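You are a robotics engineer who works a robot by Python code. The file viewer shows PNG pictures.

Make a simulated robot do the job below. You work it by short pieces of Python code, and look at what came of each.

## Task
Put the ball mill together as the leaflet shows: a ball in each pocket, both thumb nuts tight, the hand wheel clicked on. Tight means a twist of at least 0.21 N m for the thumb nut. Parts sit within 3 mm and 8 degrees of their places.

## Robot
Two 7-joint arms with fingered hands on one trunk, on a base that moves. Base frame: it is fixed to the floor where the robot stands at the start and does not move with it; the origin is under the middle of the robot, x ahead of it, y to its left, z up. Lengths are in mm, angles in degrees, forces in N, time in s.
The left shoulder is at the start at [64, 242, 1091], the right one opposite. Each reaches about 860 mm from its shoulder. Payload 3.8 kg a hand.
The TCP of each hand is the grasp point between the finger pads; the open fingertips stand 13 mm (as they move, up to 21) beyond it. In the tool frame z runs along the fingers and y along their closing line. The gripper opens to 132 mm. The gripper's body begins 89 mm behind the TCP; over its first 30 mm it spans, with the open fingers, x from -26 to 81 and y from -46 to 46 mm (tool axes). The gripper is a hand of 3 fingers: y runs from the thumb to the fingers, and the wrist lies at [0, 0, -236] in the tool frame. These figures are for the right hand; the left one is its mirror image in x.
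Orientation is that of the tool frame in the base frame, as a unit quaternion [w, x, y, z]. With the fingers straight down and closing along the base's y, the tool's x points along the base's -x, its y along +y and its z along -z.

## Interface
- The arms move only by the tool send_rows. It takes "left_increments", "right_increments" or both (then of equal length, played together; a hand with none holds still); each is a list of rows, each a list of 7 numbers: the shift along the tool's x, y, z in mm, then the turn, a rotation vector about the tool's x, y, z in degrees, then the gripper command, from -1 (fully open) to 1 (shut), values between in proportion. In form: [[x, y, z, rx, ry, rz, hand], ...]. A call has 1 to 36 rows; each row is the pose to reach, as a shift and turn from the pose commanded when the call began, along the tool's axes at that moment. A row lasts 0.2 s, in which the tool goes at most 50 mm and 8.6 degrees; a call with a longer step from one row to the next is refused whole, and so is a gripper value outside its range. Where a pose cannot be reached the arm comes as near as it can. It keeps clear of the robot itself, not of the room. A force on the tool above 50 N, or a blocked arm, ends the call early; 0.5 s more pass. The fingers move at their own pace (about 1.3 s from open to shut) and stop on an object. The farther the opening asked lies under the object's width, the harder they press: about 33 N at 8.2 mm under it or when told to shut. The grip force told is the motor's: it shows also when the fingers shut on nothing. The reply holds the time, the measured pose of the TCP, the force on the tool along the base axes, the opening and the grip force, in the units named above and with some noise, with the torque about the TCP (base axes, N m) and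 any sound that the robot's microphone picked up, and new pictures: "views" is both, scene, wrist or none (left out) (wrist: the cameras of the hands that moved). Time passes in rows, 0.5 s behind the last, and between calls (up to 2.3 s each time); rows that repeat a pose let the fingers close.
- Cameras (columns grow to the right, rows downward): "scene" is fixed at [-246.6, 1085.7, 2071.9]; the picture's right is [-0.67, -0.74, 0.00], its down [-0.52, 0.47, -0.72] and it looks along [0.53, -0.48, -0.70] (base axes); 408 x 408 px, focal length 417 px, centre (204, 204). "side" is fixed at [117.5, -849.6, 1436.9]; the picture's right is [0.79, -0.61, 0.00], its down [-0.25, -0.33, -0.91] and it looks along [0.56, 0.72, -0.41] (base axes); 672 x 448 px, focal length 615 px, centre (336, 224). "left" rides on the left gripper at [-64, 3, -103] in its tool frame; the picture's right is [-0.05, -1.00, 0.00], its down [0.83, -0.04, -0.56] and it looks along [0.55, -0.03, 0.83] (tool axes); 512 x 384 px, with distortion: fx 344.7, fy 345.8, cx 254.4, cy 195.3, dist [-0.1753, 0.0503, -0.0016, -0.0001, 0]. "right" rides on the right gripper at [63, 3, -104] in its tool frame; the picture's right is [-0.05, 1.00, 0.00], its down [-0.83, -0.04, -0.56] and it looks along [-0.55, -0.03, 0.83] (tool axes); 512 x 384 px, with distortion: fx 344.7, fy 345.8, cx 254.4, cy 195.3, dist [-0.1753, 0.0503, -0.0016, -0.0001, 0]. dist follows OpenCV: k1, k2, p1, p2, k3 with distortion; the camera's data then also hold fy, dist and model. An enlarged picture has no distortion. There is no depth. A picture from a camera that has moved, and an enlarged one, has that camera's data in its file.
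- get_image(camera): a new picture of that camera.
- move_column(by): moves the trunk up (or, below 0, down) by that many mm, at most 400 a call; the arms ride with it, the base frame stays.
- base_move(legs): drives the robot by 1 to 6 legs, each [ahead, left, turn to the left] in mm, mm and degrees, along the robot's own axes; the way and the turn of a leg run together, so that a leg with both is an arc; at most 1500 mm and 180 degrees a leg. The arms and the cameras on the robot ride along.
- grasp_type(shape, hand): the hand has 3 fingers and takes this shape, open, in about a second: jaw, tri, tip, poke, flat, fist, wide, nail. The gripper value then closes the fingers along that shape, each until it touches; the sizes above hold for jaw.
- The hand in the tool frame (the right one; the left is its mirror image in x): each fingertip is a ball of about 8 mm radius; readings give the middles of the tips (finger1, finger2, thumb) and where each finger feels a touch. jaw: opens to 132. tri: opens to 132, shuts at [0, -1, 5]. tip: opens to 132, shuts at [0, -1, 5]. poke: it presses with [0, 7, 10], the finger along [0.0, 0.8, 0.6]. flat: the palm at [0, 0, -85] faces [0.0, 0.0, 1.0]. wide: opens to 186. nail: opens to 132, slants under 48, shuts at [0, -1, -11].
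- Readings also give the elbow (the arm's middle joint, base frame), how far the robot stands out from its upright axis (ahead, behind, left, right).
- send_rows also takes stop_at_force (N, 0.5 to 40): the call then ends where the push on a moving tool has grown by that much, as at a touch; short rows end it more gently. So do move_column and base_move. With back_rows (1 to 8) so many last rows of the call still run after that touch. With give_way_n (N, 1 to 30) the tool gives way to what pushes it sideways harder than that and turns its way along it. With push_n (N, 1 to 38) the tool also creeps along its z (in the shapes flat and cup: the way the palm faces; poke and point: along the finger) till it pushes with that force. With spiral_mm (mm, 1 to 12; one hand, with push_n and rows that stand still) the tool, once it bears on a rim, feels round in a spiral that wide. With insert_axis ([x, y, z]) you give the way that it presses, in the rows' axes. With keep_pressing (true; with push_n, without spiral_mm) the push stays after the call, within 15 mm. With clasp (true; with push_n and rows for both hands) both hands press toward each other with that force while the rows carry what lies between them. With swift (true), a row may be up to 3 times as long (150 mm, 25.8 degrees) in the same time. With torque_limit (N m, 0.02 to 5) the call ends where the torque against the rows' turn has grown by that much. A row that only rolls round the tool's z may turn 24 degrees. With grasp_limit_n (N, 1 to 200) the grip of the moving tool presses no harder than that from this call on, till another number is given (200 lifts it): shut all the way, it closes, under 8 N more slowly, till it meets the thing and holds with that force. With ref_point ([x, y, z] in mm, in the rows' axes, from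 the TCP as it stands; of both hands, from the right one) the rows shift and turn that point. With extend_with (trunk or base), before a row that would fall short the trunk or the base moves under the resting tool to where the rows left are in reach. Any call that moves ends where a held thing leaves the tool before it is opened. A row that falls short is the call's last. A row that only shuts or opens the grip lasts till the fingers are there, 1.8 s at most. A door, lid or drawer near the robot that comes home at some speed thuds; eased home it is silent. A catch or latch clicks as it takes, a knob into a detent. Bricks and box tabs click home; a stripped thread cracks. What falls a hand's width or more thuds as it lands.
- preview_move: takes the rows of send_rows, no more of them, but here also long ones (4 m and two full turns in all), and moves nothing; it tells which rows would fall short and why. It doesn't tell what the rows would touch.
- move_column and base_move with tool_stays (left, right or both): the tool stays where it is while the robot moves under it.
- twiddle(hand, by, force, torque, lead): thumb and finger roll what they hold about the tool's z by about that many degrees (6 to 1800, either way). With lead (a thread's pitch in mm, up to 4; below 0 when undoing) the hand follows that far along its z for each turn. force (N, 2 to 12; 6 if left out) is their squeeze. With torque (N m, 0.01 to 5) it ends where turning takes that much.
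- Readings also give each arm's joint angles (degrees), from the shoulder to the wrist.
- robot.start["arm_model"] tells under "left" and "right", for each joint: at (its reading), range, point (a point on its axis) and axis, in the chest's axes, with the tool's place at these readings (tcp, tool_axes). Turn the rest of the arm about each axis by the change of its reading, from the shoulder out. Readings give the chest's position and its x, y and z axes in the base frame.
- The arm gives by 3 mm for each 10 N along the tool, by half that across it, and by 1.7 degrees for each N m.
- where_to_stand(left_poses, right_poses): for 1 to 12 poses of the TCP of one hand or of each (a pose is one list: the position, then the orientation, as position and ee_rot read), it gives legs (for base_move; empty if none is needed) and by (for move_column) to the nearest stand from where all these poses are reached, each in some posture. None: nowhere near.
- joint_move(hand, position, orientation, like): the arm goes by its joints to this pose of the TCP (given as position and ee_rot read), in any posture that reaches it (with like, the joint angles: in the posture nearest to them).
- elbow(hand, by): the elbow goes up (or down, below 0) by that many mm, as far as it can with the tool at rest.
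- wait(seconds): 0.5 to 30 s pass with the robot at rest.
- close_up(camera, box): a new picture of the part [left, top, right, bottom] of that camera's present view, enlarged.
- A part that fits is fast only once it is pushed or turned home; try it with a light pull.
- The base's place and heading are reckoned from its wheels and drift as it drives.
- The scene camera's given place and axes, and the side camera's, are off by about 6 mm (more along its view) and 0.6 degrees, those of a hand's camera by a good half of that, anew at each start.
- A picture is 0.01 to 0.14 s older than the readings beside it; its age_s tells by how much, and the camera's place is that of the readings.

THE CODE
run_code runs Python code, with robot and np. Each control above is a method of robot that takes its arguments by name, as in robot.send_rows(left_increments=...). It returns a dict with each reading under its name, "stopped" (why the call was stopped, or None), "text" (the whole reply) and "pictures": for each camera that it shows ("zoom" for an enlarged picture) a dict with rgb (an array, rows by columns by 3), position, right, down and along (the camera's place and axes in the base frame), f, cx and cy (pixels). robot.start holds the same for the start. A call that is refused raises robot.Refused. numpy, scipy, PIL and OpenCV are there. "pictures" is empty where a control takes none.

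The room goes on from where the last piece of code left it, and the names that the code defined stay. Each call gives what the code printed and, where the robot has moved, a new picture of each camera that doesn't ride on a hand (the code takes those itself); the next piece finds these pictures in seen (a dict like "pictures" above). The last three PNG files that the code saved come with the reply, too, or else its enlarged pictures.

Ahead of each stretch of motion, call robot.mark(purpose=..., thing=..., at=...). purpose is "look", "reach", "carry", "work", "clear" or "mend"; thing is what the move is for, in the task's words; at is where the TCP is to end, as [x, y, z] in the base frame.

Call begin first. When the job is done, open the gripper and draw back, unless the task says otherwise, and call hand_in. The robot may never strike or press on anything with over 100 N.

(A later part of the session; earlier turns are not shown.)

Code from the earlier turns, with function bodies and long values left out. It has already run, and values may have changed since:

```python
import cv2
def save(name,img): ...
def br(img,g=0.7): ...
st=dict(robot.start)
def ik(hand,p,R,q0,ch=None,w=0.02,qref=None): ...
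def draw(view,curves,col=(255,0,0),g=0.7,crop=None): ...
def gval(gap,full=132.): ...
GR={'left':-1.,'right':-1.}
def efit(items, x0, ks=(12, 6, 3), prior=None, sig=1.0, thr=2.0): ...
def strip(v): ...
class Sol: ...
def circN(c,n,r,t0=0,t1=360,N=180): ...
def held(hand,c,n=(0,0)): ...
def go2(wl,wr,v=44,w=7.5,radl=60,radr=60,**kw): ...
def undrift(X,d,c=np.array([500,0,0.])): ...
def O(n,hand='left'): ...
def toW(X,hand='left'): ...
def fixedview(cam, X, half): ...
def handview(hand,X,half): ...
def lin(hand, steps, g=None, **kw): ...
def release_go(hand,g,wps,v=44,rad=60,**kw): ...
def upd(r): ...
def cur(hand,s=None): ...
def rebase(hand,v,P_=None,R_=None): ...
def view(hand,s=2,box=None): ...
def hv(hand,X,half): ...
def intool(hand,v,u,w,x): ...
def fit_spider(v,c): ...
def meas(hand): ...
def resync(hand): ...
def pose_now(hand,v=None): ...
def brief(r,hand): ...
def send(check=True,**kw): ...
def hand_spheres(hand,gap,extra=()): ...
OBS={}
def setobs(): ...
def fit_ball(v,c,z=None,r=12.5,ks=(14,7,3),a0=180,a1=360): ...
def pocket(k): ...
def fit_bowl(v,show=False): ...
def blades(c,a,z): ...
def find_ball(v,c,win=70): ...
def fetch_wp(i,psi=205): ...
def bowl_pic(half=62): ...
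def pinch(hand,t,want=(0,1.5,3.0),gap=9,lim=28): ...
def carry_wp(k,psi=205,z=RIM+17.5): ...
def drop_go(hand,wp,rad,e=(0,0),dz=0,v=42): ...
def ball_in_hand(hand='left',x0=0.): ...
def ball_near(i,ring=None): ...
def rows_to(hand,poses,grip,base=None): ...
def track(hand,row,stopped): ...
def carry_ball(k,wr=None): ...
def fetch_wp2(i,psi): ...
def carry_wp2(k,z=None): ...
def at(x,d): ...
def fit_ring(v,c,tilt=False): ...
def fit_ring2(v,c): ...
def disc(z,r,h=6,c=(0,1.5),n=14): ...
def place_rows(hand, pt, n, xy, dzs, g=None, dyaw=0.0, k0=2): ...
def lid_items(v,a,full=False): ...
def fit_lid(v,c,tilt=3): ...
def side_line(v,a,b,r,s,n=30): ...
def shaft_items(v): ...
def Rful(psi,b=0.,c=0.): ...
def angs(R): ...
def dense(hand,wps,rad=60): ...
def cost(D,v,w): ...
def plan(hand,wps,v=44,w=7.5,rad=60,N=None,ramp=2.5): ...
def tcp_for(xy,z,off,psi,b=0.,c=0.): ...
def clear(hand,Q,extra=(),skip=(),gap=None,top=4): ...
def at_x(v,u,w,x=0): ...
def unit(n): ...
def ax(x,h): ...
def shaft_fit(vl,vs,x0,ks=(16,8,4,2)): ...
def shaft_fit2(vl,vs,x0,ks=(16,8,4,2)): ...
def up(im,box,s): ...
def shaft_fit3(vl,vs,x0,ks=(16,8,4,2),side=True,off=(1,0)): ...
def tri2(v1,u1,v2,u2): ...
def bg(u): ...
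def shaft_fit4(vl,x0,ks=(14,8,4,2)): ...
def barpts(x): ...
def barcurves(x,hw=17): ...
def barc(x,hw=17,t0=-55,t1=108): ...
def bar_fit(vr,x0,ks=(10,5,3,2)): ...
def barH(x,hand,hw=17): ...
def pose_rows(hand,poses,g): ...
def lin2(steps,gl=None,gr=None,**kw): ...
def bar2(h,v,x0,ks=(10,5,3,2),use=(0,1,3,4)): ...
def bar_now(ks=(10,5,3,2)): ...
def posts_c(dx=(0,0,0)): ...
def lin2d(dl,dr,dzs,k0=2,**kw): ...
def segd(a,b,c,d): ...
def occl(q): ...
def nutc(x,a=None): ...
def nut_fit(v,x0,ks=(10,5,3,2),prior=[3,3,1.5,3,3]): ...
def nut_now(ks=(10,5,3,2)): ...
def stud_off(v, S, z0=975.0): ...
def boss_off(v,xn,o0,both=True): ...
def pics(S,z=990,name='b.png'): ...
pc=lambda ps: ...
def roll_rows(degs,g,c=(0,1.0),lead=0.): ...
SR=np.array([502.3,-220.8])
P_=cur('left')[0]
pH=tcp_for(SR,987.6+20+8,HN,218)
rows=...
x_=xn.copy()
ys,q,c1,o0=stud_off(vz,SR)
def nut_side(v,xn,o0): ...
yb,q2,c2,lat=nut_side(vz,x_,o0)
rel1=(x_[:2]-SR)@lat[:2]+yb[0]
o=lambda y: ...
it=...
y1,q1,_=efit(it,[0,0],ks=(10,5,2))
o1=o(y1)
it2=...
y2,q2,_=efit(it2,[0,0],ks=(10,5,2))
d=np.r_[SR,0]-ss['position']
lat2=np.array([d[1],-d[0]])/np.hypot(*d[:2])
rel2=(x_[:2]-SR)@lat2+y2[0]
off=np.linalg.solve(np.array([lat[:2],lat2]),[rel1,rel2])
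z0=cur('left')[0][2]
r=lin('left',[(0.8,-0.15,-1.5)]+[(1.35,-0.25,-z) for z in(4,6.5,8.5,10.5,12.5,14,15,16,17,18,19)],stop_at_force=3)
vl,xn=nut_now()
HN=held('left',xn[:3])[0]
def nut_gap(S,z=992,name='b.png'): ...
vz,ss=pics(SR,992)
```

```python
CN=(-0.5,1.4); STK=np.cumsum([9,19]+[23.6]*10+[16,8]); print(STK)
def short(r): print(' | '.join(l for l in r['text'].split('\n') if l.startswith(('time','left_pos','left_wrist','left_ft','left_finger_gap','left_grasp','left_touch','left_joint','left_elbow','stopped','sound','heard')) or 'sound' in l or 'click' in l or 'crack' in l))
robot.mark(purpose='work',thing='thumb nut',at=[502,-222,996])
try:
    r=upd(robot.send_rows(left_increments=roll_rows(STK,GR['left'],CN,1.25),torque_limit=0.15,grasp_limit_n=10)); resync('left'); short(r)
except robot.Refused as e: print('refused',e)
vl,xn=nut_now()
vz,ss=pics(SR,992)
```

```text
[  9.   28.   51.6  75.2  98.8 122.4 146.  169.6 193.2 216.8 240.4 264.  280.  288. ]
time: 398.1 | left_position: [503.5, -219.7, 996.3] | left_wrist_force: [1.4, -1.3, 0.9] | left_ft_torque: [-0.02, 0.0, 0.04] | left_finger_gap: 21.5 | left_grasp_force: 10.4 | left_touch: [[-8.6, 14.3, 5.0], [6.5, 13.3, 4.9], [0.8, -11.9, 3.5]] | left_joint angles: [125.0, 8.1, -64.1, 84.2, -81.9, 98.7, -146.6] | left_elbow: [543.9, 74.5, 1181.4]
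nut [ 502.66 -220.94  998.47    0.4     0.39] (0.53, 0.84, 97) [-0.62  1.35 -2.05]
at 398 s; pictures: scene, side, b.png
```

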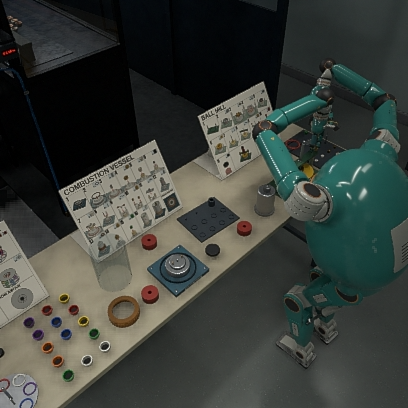

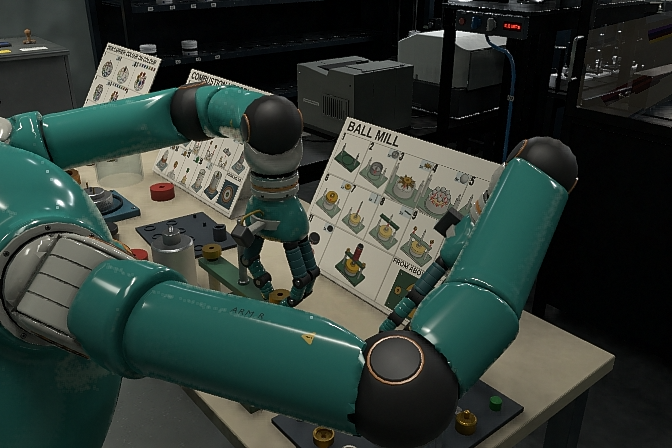

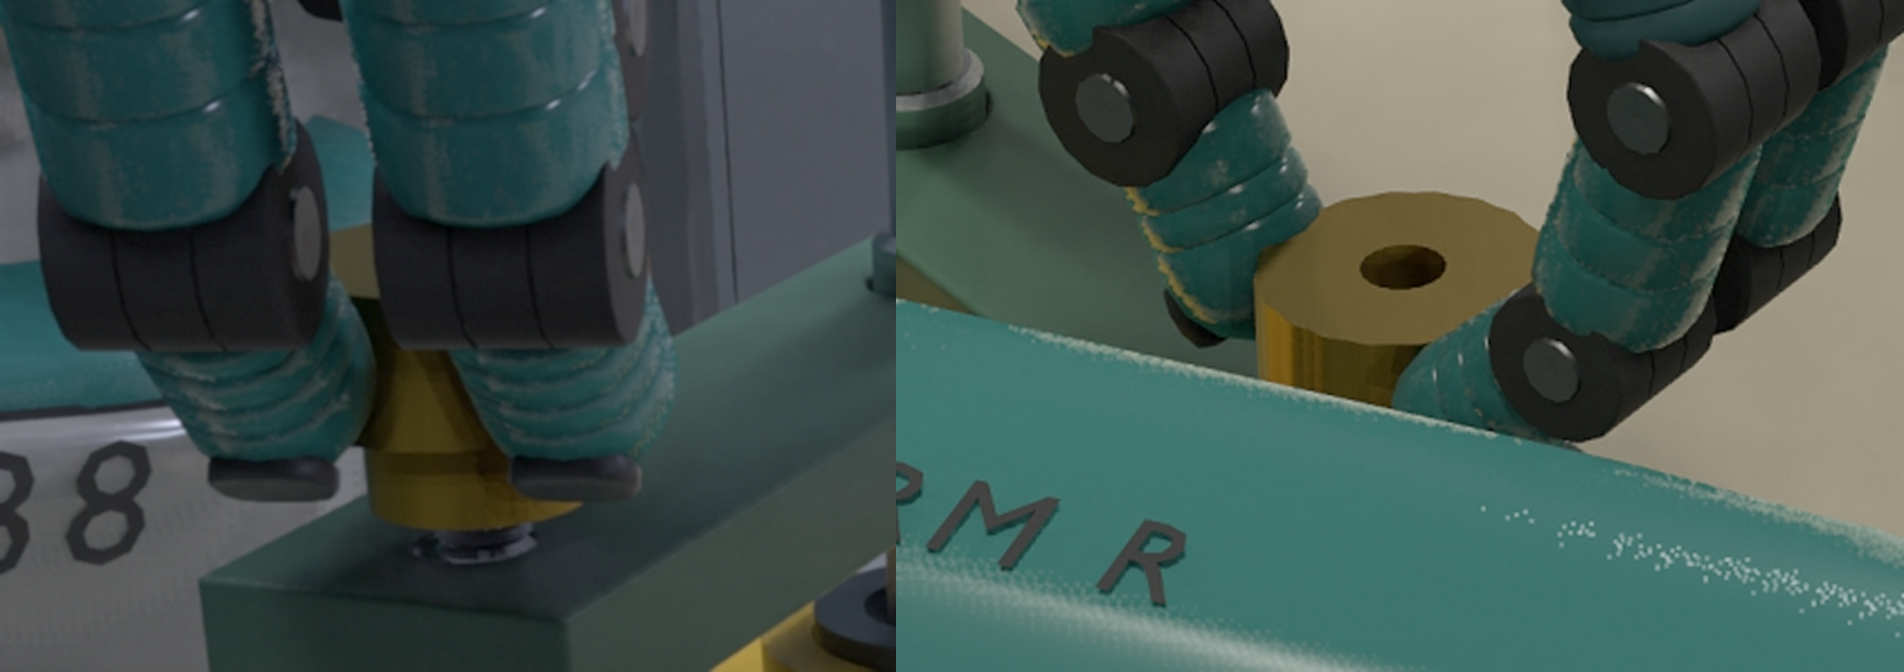

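```python
GC=gval(16); GO=gval(37)
def rewind(stk,close=GC,**kw):
    rows=[[0,0,0,0,0,0,GO]]+roll_rows(-np.array(stk),GO,CN,0); rows+=[rows[-1][:6]+[close]]
    r=upd(robot.send_rows(left_increments=rows,**kw)); GR['left']=close; resync('left'); short(r); return r
def stroke(stk,lim=0.15,**kw):
    r=upd(robot.send_rows(left_increments=roll_rows(stk,GR['left'],CN,1.25),torque_limit=lim,**kw)); resync('left'); short(r); return r
robot.mark(purpose='work',thing='thumb nut',at=[503.5,-220,993])
for k in range(3):
    r=rewind(STK)
    tc=r.get('left_touch')
    if r['stopped'] or tc is None or any(t is None for t in tc) or np.linalg.norm(r['left_wrist_force'])>7: print('check',tc); break
    r=stroke(STK)
    if r['stopped'] or np.linalg.norm(r['left_wrist_force'])>7: break
vl,xn=nut_now()
vz,ss=pics(SR,992)
```

```text
time: 403.8 | left_position: [504.0, -218.9, 995.5] | left_wrist_force: [0.4, -1.2, 0.3] | left_ft_torque: [-0.02, 0.02, -0.02] | left_finger_gap: 22.7 | left_grasp_force: 9.6 | left_touch: [[-10.0, 13.9, 4.4], [8.4, 13.2, 4.0], [-1.4, -13.1, 4.3]] | left_joint angles: [142.3, 12.9, -85.2, 83.9, -61.2, 79.1, 134.8] | left_elbow: [511.8, 74.2, 1273.3]
time: 407.1 | left_position: [502.0, -219.8, 994.3] | left_wrist_force: [1.9, 1.6, -0.4] | left_ft_torque: [-0.02, 0.01, 0.03] | left_finger_gap: 20.6 | left_grasp_force: 10.0 | left_touch: [[-10.2, 13.3, 5.4], [8.7, 11.7, 5.0], [-2.3, -12.4, 3.9]] | left_joint angles: [124.2, 7.5, -63.7, 83.9, -82.8, 99.5, -146.5] | left_elbow: [544.2, 71.9, 1177.4]
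time: 412.5 | left_position: [503.4, -219.6, 993.8] | left_wrist_force: [1.8, 2.0, 0.0] | left_ft_torque: [-0.03, 0.01, 0.01] | left_finger_gap: 22.9 | left_grasp_force: 9.9 | left_touch: [[-7.3, 13.1, 3.7], [8.9, 14.4, 5.2], [1.1, -12.7, 3.8]] | left_joint angles: [142.5, 12.9, -85.0, 84.3, -61.4, 79.3, 135.4] | left_elbow: [514.7, 77.2, 1272.5]
time: 415.7 | left_position: [501.6, -218.2, 994.6] | left_wrist_force: [-2.3, -0.6, 0.8] | left_ft_torque: [0.0, -0.04, -0.01] | left_finger_gap: 22.9 | left_grasp_force: 9.8 | left_touch: [[-7.5, 13.3, 4.1], [9.4, 14.4, 4.5], [1.4, -12.3, 3.1]] | left_joint angles: [124.3, 7.6, -63.6, 84.3, -82.8, 99.5, -146.3] | left_elbow: [541.9, 74.0, 1178.6]
time: 421.2 | left_position: [504.3, -221.0, 992.3] | left_wrist_force: [-1.2, -0.4, 0.6] | left_ft_torque: [-0.05, 0.01, -0.03] | left_finger_gap: 20.9 | left_grasp_force: 7.3 | left_touch: [[-6.7, 15.5, 4.5], [8.3, 12.4, 5.0], [-1.2, -12.9, 3.8]] | left_joint angles: [141.5, 12.6, -84.7, 84.0, -62.0, 79.6, 135.3] | left_elbow: [514.4, 77.7, 1270.3]
time: 424.4 | left_position: [502.0, -219.2, 991.7] | left_wrist_force: [-1.2, -2.2, -0.4] | left_ft_torque: [-0.03, 0.01, 0.04] | left_finger_gap: 21.0 | left_grasp_force: 9.6 | left_touch: [[-6.6, 13.6, 4.2], [8.1, 12.3, 4.2], [-0.3, -13.1, 3.8]] | left_joint angles: [123.6, 7.8, -63.9, 84.6, -83.1, 98.7, -146.4] | left_elbow: [546.1, 73.9, 1177.8]
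nut [ 500.97 -221.08  996.1     0.9     0.5 ] (0.51, 0.86, 96) [-0.85  1.1  -4.3 ]
at 424 s; pictures: scene, side, b.png
```

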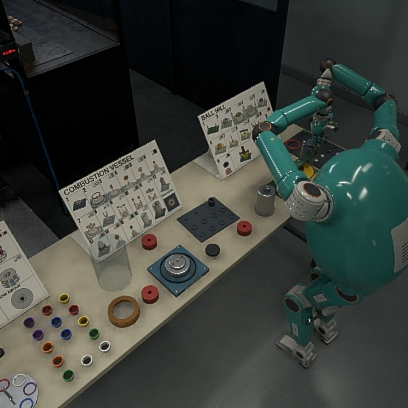

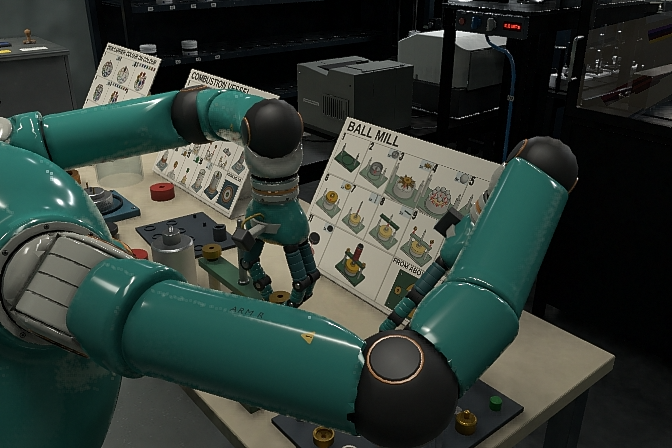

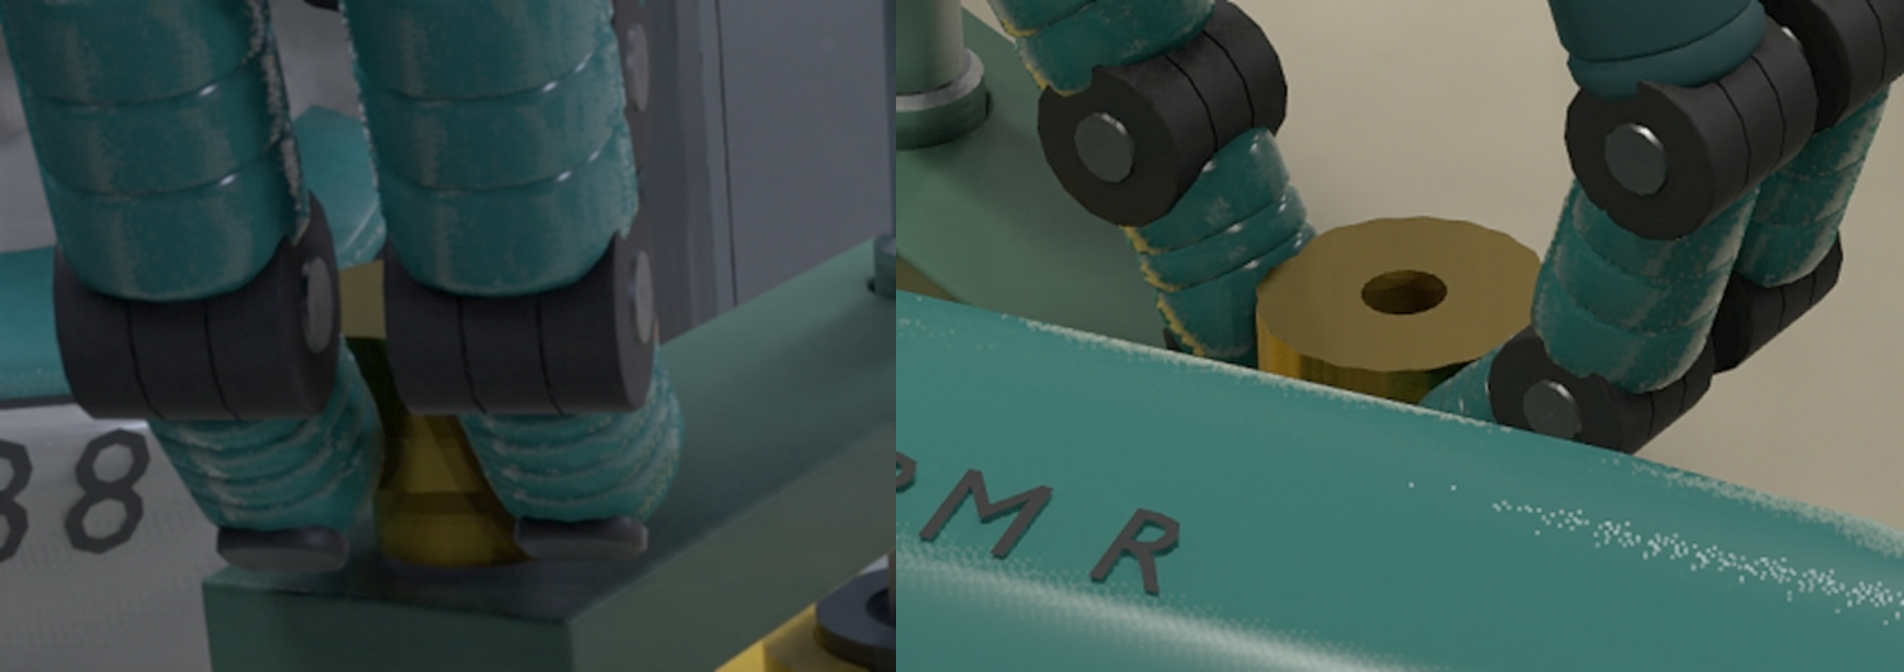

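```python
S2=np.cumsum([10,21]+[23.8]*11+[12,5.2])
rows=[[0,0,-0.3,0,0,0,GO]]+roll_rows(-S2,GO,CN,0)
for i,r_ in enumerate(rows[1:]): r_[2]=-min(2.3,0.8*(i+1))
rows+=[rows[-1][:6]+[GC]]
print(S2[-1],robot.preview_move(left_increments=rows)['text'][:120])
r=upd(robot.send_rows(left_increments=rows)); GR['left']=GC; resync('left'); short(r)
vl,xn=nut_now()
vz,ss=pics(SR,992)
```

```text
310.00000000000006 every row is in reach
left fingertips at the last pose, as now bent (base frame): [[484.0, -229.0, 990.0], [506.0, -240.
time: 430.3 | left_position: [504.4, -218.3, 994.4] | left_wrist_force: [0.2, 0.7, -0.5] | left_ft_torque: [-0.02, 0.0, -0.02] | left_finger_gap: 22.1 | left_grasp_force: 9.7 | left_touch: [[-6.8, 13.8, 4.9], [6.3, 13.5, 5.1], [0.4, -12.0, 3.4]] | left_joint angles: [144.5, 13.3, -86.7, 84.4, -59.4, 77.9, 156.1] | left_elbow: [510.1, 77.3, 1279.8]
nut [ 502.19 -219.81  995.8     0.2     0.08] (0.47, 0.81, 85) [-1.    1.69 -0.91]
at 430 s; pictures: scene, side, b.png
```

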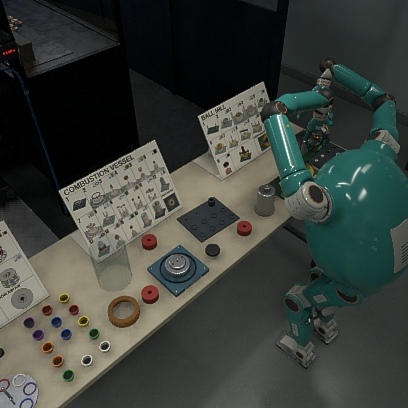

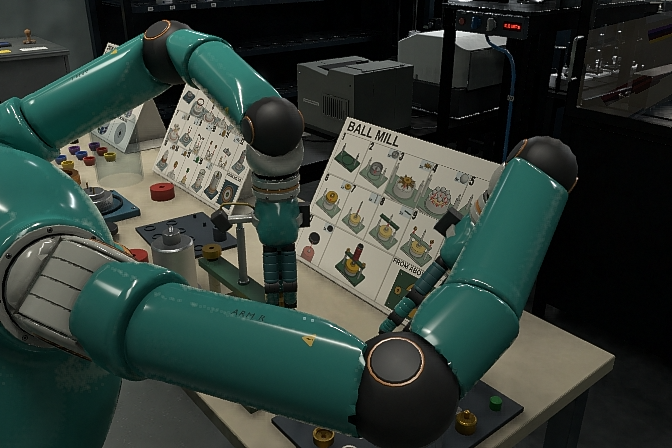

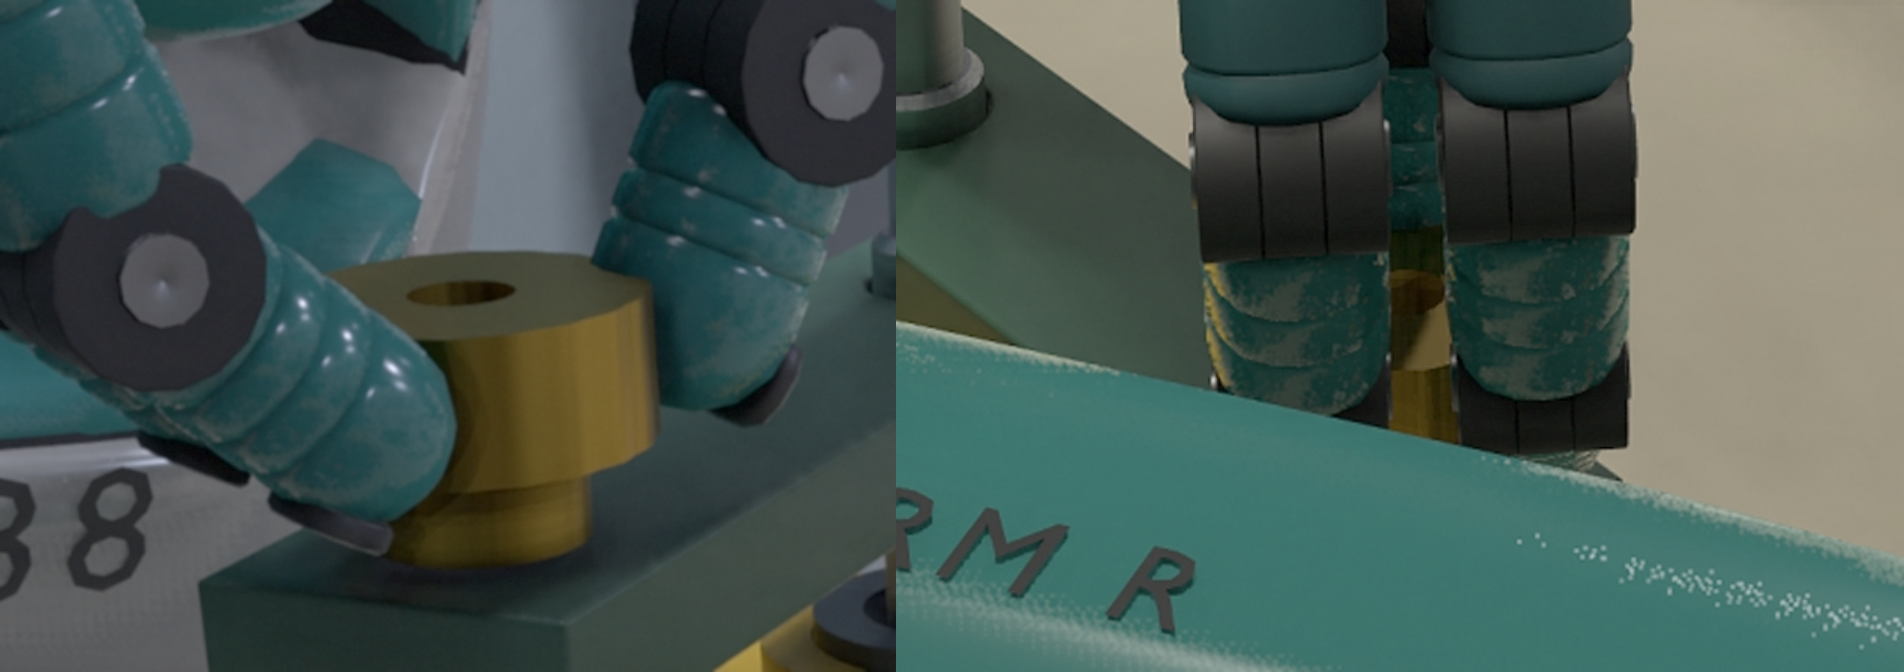

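```python
S3=np.cumsum([9,19]+[23]*6+[18,15,12]+[10]*10); print(S3[-1])
robot.mark(purpose='work',thing='thumb nut',at=[502,-220,993.5])
r=stroke(S3,0.12); print(angs(cur('left')[1]),[ (k,r[k]) for k in r if 'allow' in k])
vl,xn=nut_now()
vz,ss=pics(SR,992)
```

```text
311
time: 434.9 | left_position: [503.3, -219.2, 993.7] | left_wrist_force: [0.2, 0.1, -0.6] | left_ft_torque: [0.02, -0.01, 0.03] | left_finger_gap: 22.1 | left_grasp_force: 9.9 | left_touch: [[-8.2, 14.3, 5.3], [7.1, 13.7, 5.1], [0.5, -11.9, 4.5]] | left_joint angles: [124.4, 7.8, -63.5, 84.4, -82.8, 99.4, -147.1] | left_elbow: [545.5, 71.9, 1172.0]
(np.float64(-70.95404540257317), np.float64(-0.02214419111149351), np.float64(-0.135344942472246)) [("left joints allow a turn about the tool's z of", [20.0, -350.0])]
nut [ 501.77 -221.23  996.28    2.      0.43] (0.49, 0.74, 89) [-1.78  1.69 -2.45]
at 435 s; pictures: scene, side, b.png
```

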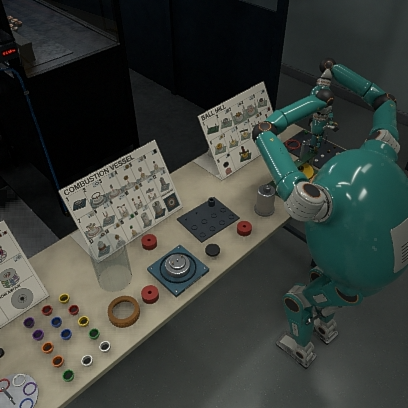

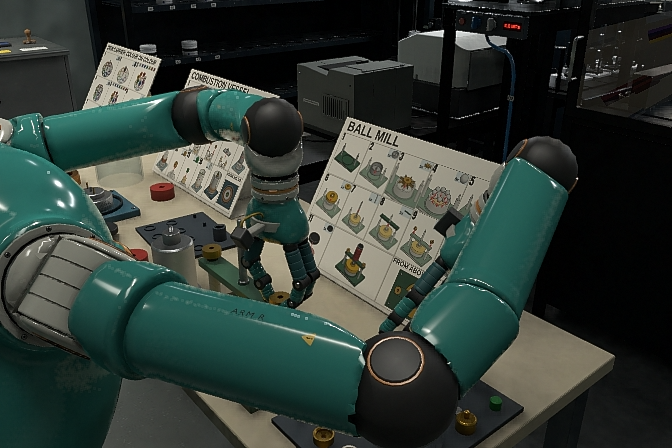

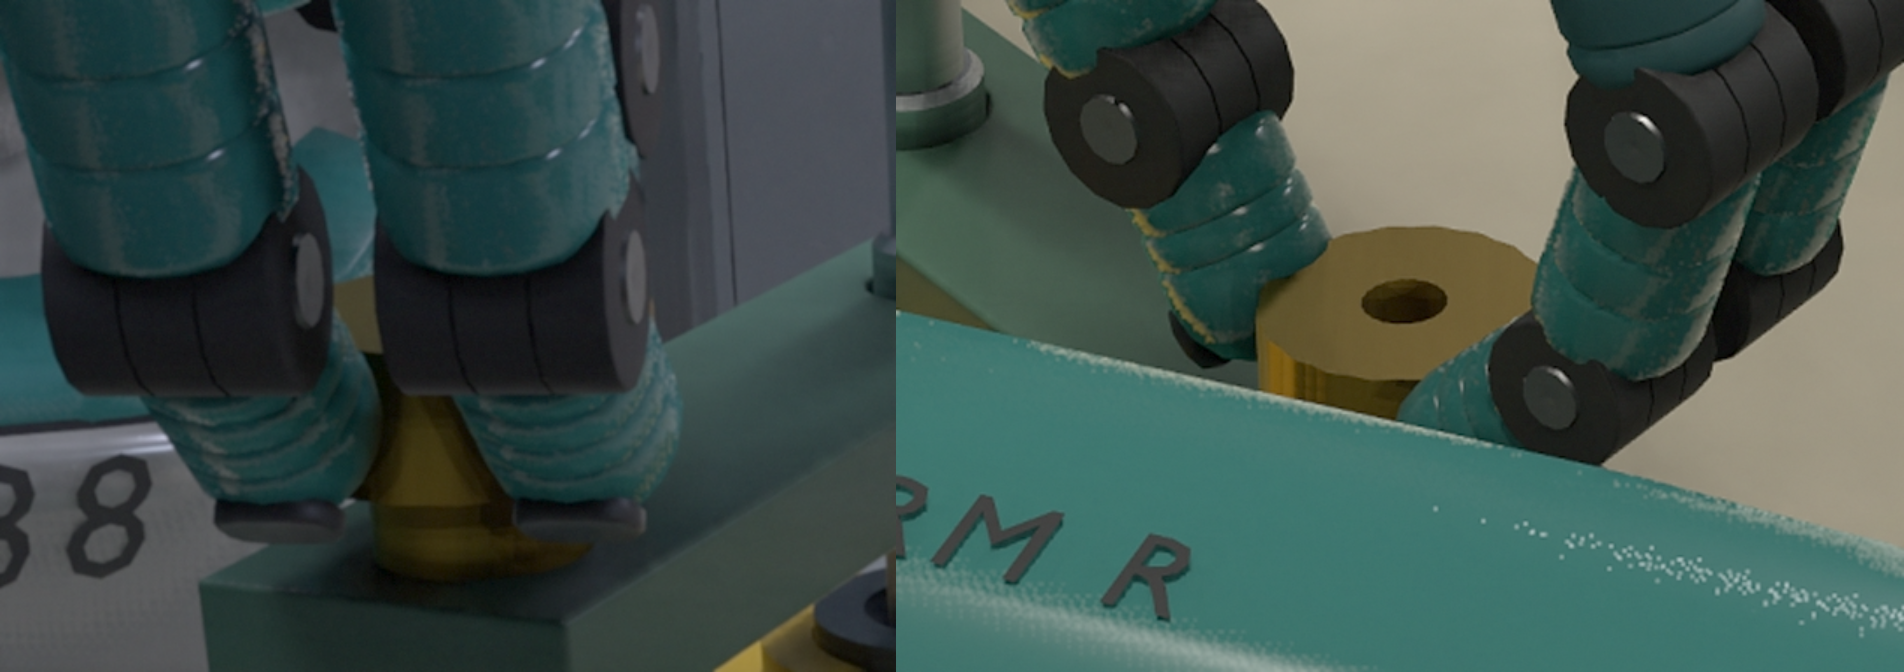

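```python
S4=np.cumsum([10,21]+[23.8]*7+[15,7.4]); print(S4[-1])
robot.mark(purpose='work',thing='thumb nut',at=[502,-220,993.5])
GC=gval(12)
r=rewind(S4,GC,grasp_limit_n=14)
tc=r.get('left_touch')
if not(r['stopped'] or tc is None or any(t is None for t in tc)):
    r=stroke(np.cumsum([3]+[6]*35),0.12); print(angs(cur('left')[1]),[ (k,r[k]) for k in r if 'allow' in k])
vl,xn=nut_now()
vz,ss=pics(SR,992)
```

```text
220.00000000000003
time: 439.7 | left_position: [501.7, -221.1, 994.4] | left_wrist_force: [0.4, 0.0, -0.1] | left_ft_torque: [-0.03, 0.01, 0.01] | left_finger_gap: 22.2 | left_grasp_force: 9.8 | left_touch: [[-7.9, 12.9, 5.2], [6.8, 15.0, 5.3], [1.4, -11.4, 4.0]] | left_joint angles: [134.9, 11.3, -76.5, 83.7, -70.1, 86.7, 69.5] | left_elbow: [528.6, 78.0, 1237.1]
time: 441.9 | left_position: [503.0, -222.1, 993.3] | left_wrist_force: [0.7, -0.2, 0.4] | left_ft_torque: [-0.01, -0.01, 0.08] | left_finger_gap: 21.4 | left_grasp_force: 13.8 | left_touch: [[-7.5, 13.6, 5.4], [8.8, 13.4, 5.0], [0.9, -13.4, 3.7]] | left_joint angles: [132.1, 10.5, -73.1, 83.6, -73.4, 89.8, 31.8] | left_elbow: [535.4, 73.5, 1221.3] | stopped in row 8 (left hand): the torque grew by the amount asked; the commanded pose is now the measured one
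(np.float64(110.19323326308654), np.float64(0.07616963604952555), np.float64(0.052073979439009675)) [("left joints allow a turn about the tool's z of", [200.0, -170.0])]
nut [ 503.25 -220.96  994.64   -0.33   -0.44] (0.5, 0.91, 92) [-0.42  1.46 -0.88]
at 442 s; pictures: scene, side, b.png
```

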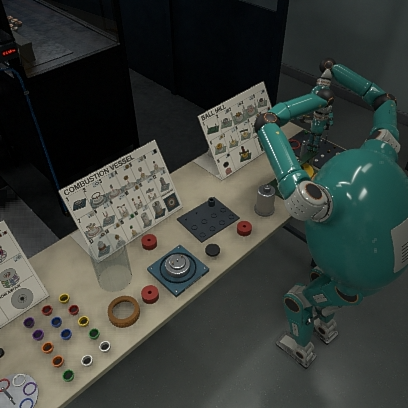

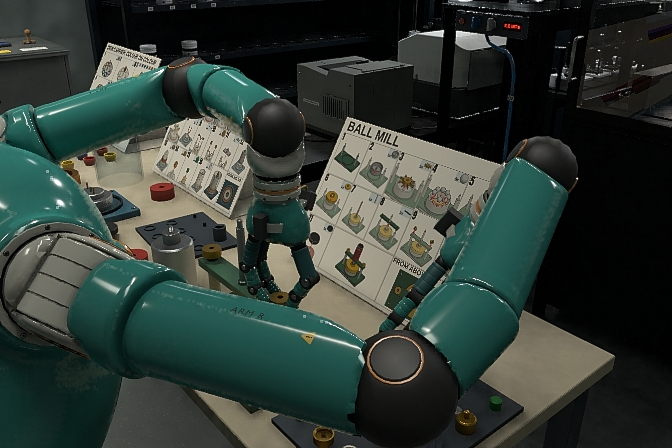

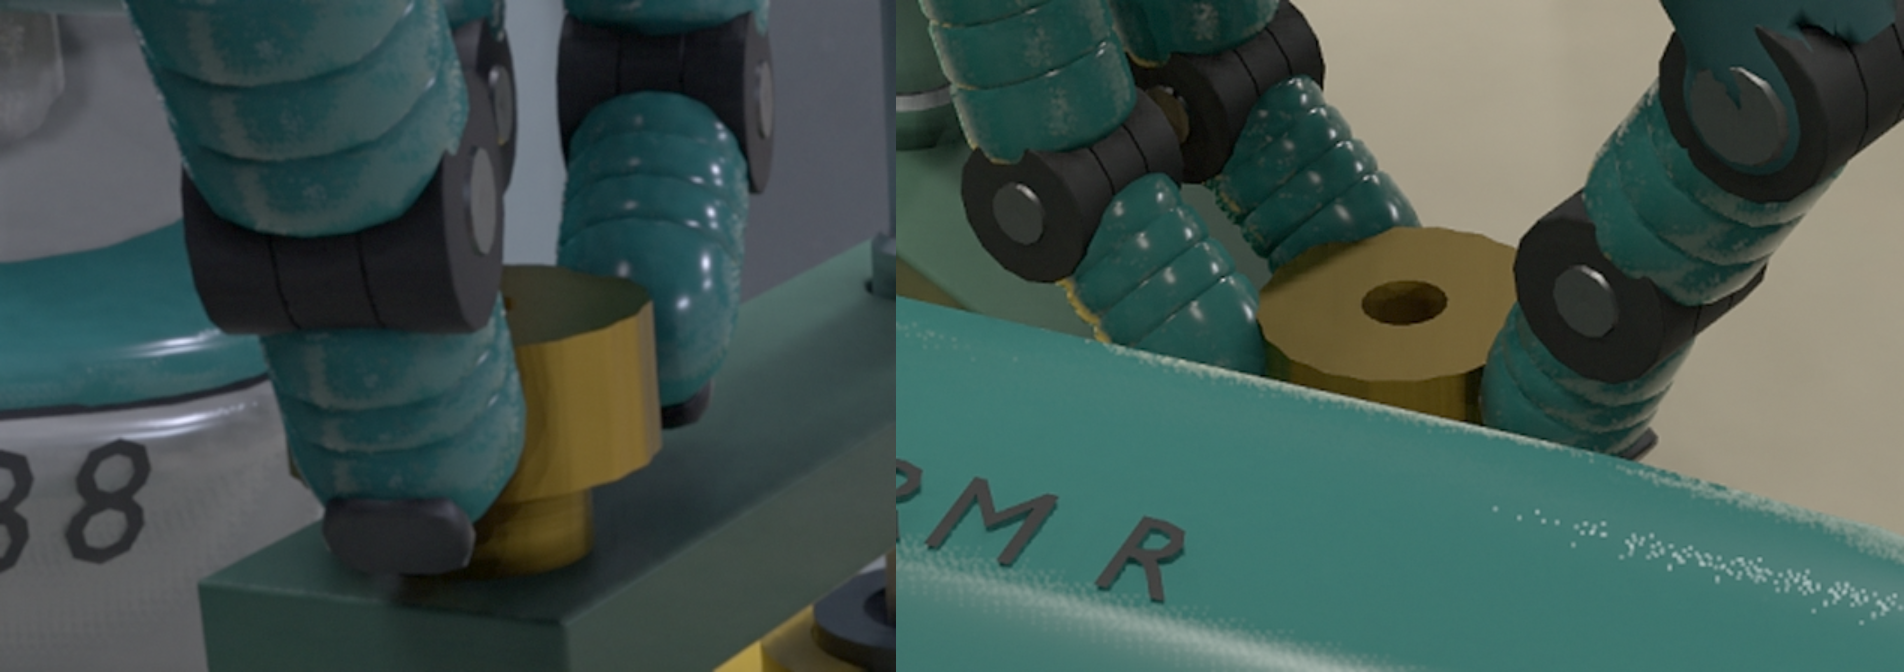

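```python
ps0=angs(cur('left')[1])[0]
r=stroke([0,0]+list(np.arange(2,70,2.)),0.26,grasp_limit_n=24); print(ps0,angs(cur('left')[1]))
vl,xn=nut_now()
vz,ss=pics(SR,992)
```

```text
time: 447.4 | left_position: [502.9, -222.4, 992.9] | left_wrist_force: [-0.1, -0.6, -0.8] | left_ft_torque: [0.06, 0.02, 0.3] | left_finger_gap: 21.9 | left_grasp_force: 24.7 | left_touch: [[-9.2, 12.1, 3.8], [8.9, 14.1, 5.2], [1.7, -12.8, 3.8]] | left_joint angles: [130.9, 9.9, -71.8, 83.3, -74.6, 91.2, 14.3] | left_elbow: [537.7, 74.9, 1217.4] | stopped in row 12 (left hand): the torque grew by the amount asked; the commanded pose is now the measured one
110.19323326308654 (np.float64(92.6786179960611), np.float64(0.2441058480469512), np.float64(-0.1038398078737874))
nut [ 503.09 -220.98  994.28   -0.82   -0.85] (0.46, 0.89, 88) [-0.29  1.64 -1.63]
at 447 s; pictures: scene, side, b.png
```

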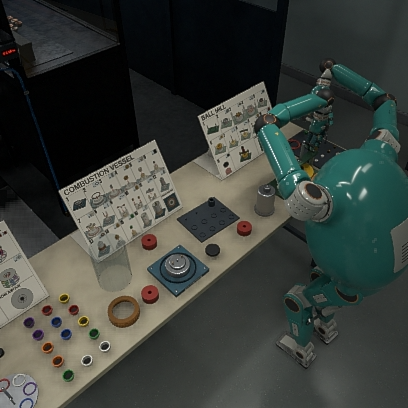

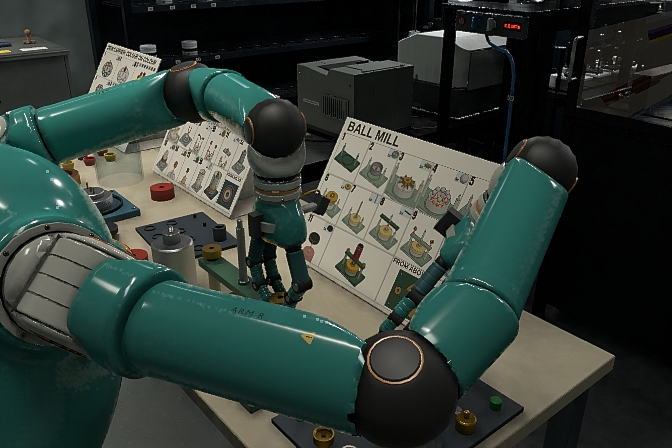

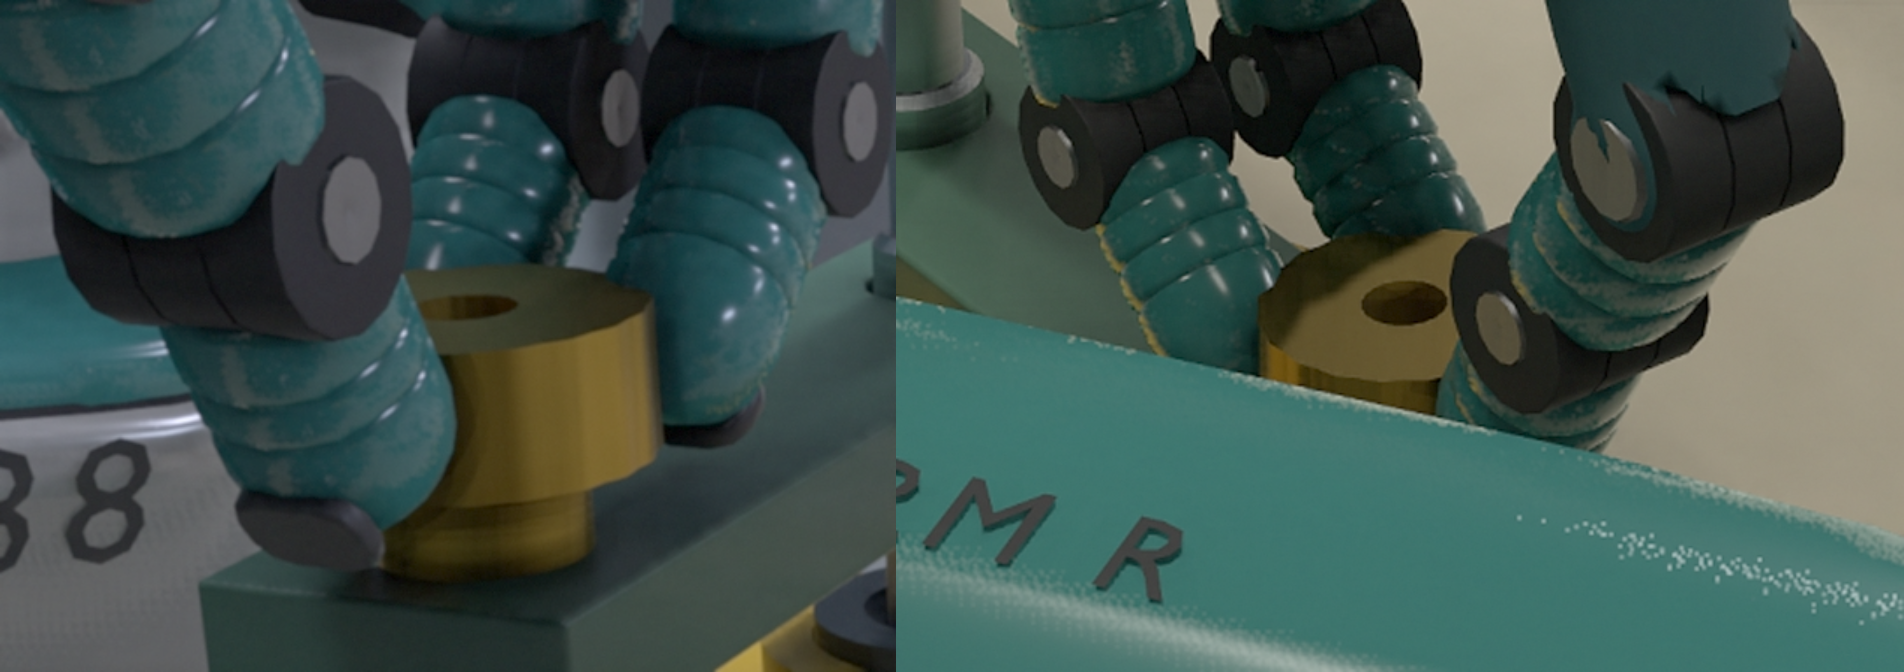

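```python
OBS['studR']=[502.5,-221,15,995]
W=[O('w1')[:2],O('w2')[:2],O('w3')[:2]]; WH=O('wheel')[:2]; print(W,WH)
P_,R_=cur('left'); GR['left']=gval(44)
wps=[(P_+[8,-3,48],92,gval(44)),([610,-140,1055],95,gval(50)),([560,150,1040],100,gval(76)),(np.r_[W[0],965],100),(np.r_[W[0],905],100)]
rows,Q=plan('left',wps,v=45,rad=[22,70,80,35],ramp=3)
print(len(rows),clear('left',Q,top=6,skip=('studR','postR')))
print(robot.preview_move(left_increments=rows)['text'])
for n,p,ps in(('w1',W[0],100),('w2',W[1],92),('w3',W[2],120),('wheel',WH,110)):
    seq=[(np.array([600,100,1080.]),Rful(ps)),(np.r_[p,1000],Rful(ps)),(np.r_[p,872],Rful(ps))]
    print(n,robot.preview_move(left_increments=rows_to('left',seq,[0]*3))['text'].split('\n')[0])
    q=np.array(st['left_joint angles'])
    for p_,R in seq: q,e,el=ik('left',p_,R,q,qref=q)
    print('   ',q.round(),round(e,1),el.round())
```

```text
[array([455.71, 245.36]), array([649.16, 561.77]), array([459.73, 699.21])] [456.45 413.11]
18 [('w1', (18.2, [456, 245, 905])), ('shaft top', (20.0, [537, -203, 1044])), ('vessel body', (36.9, [486, 218, 986])), ('barC', (39.3, [503, -223, 993])), ('vessel boss', (41.2, [507, 198, 1002])), ('shaft', (43.4, [503, -223, 993]))]
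left hand would fall short: row 16, 17, 18 (row 16: joint 4, 6 at its end (1 is at the shoulder); short by 36.0 mm and 0.0 degrees; another posture of the arm reaches the last pose; with extend_with the robot looks for a place from which the rows are in reach)
left fingertips at the last pose, as now bent (base frame): [[470.0, 265.0, 901.0], [446.0, 262.0, 900.0], [464.0, 229.0, 902.0]]
w1 left hand would fall short: row 3 (row 3: joint 4 at its end (1 is at the shoulder); short by 107.0 mm and 0.0 degrees; another posture of the arm reaches the last pose; with extend_with the robot looks for a place from which the rows are in reach)
    [ 37.  67.  -4. 144. -92. 115. -12.] 18.9 [345. 489. 986.]
w2 every row is in reach
    [ 87.  97. -80.  72. -74.  76. -94.] 0.0 [ 362.  504. 1170.]
w3 every row is in reach
    [ 104.  119. -115.   71.  -62.   68.  -95.] 0.0 [ 244.  516. 1205.]
wheel every row is in reach
    [ 109.  129. -104.  135.  -87.   70.  -44.] 0.0 [ 192.  509. 1209.]
at 447 s; pictures: scene, side
```

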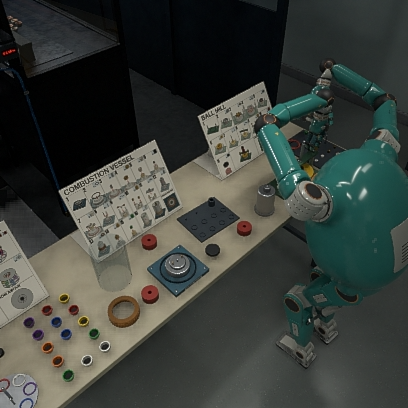

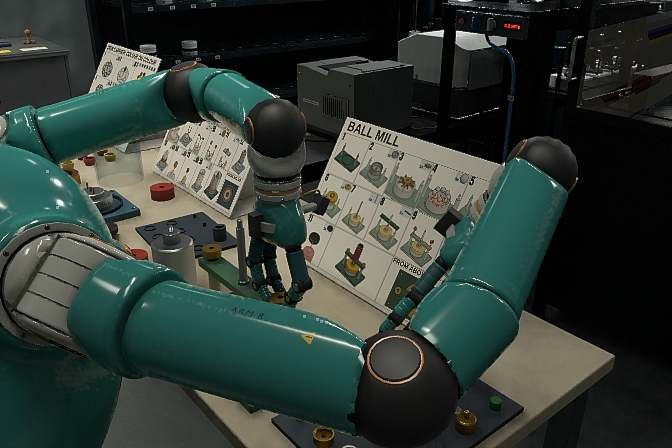

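```python
for b in(8,11,14):
    pW=tcp_for(W[0],869.5,[0,0.5,4.5],97,b)
    wps=[(P_+[8,-3,48],92,gval(44)),([615,-140,1055],94,gval(50)),([570,150,1040],97,gval(76),b),(pW+[0,0,90],97,None,b),(pW,97,None,b)]
    rows,Q=plan('left',wps,v=45,rad=[22,70,80,35],ramp=3)
    q=np.array(st['left_joint angles'])
    for q_ in Q: q,e,el=ik('left',q_[:3],Rful(q_[3],q_[5],q_[6]),q,qref=q)
    print(b,robot.preview_move(left_increments=rows)['text'].split('\n')[0][:140],q.round(),el.round())
```

```text
8 every row is in reach [ 58.  93. -36. 144. -82.  87. -16.] [ 350.  512. 1133.]
11 every row is in reach [ 87.  98. -71. 143. -79.  79. -19.] [ 359.  503. 1178.]
14 every row is in reach [ 87.  96. -70. 140. -76.  81. -21.] [ 365.  502. 1174.]
at 447 s; pictures: scene, side
```

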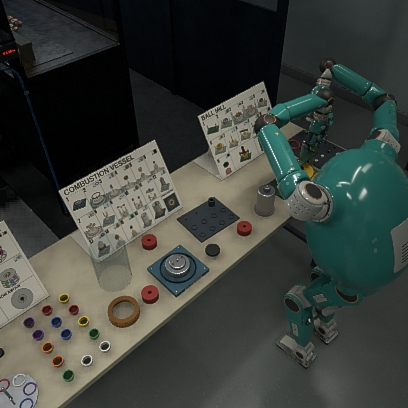

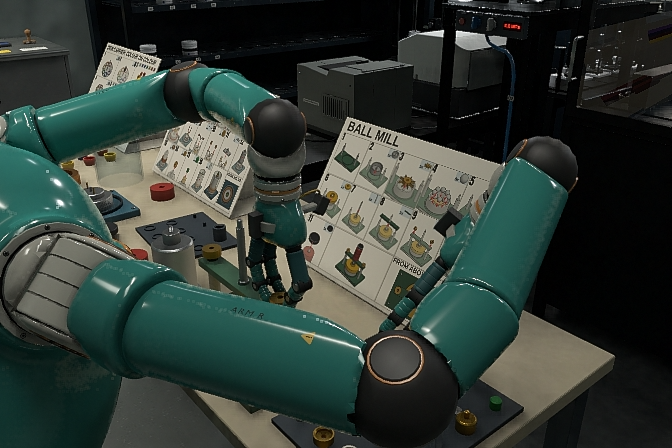

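```python
BW=11; pW=tcp_for(W[0],869.5,[0,0.5,4.5],97,BW)
wps=[(P_+[12,-5,48],92,gval(44)),([625,-160,1055],94,gval(50)),([575,150,1040],97,gval(76),BW),(pW+[0,0,95],97,None,BW),(pW+[0,0,32],97,None,BW)]
rows,Q=plan('left',wps,v=45,rad=[22,70,80,35],ramp=3); print(len(rows),clear('left',Q,top=5,skip=('studR','postR')))
rows=[[0,0,0,0,0,0,gval(44)]]+rows
robot.mark(purpose='reach',thing='red weight',at=[float(v) for v in pW])
r=send(left_increments=rows,grasp_limit_n=200)
def wc(x,R=28.5,r_=6.7): return [circN(x[:3],x[3:5],R,0,360,90),circN(x[:3],x[3:5],r_,0,360,30)]
vl=view('left',2)
it=[(vl,lambda y,i=i:wc(np.r_[y[:2],879.5,0,0],y[2],y[3])[i]) for i in(0,1)]
yw,q,_=efit(it,[*W[0],28.5,6.7],ks=(20,10,5,2)); print(yw,q)
save('a.png',draw(vl,wc(np.r_[yw[:2],879.5,0,0],yw[2],yw[3])))
vr=hv('right',[498,-140,985],120); save('b.png',cv2.resize(br(vr['rgb'],0.7)[::-1,::-1],None,fx=2,fy=2,interpolation=cv2.INTER_CUBIC))
```

```text
19 [('w1', (16.9, [457, 245, 906])), ('shaft top', (27.0, [521, -221, 1032])), ('vessel body', (38.7, [486, 221, 985])), ('barC', (39.3, [503, -223, 993])), ('shaft', (43.4, [503, -223, 993]))]
t=452.8 L pos=[461.5, 247.8, 905.1] F=[-0.1, -0.6, -1.4] T=[-0.03, -0.03, 0.01] gap=75.2 grip=0.0 q=[86, 99, -62, 141, -72, 84, -21]
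   est [461.05 247.9  905.37] yaw 96.5 innov [ 4.43  2.93 -0.54]
[456.42 245.92  28.62   7.23] (0.17, 1.0, 117)
at 453 s; pictures: scene, side, a.png, b.png
```

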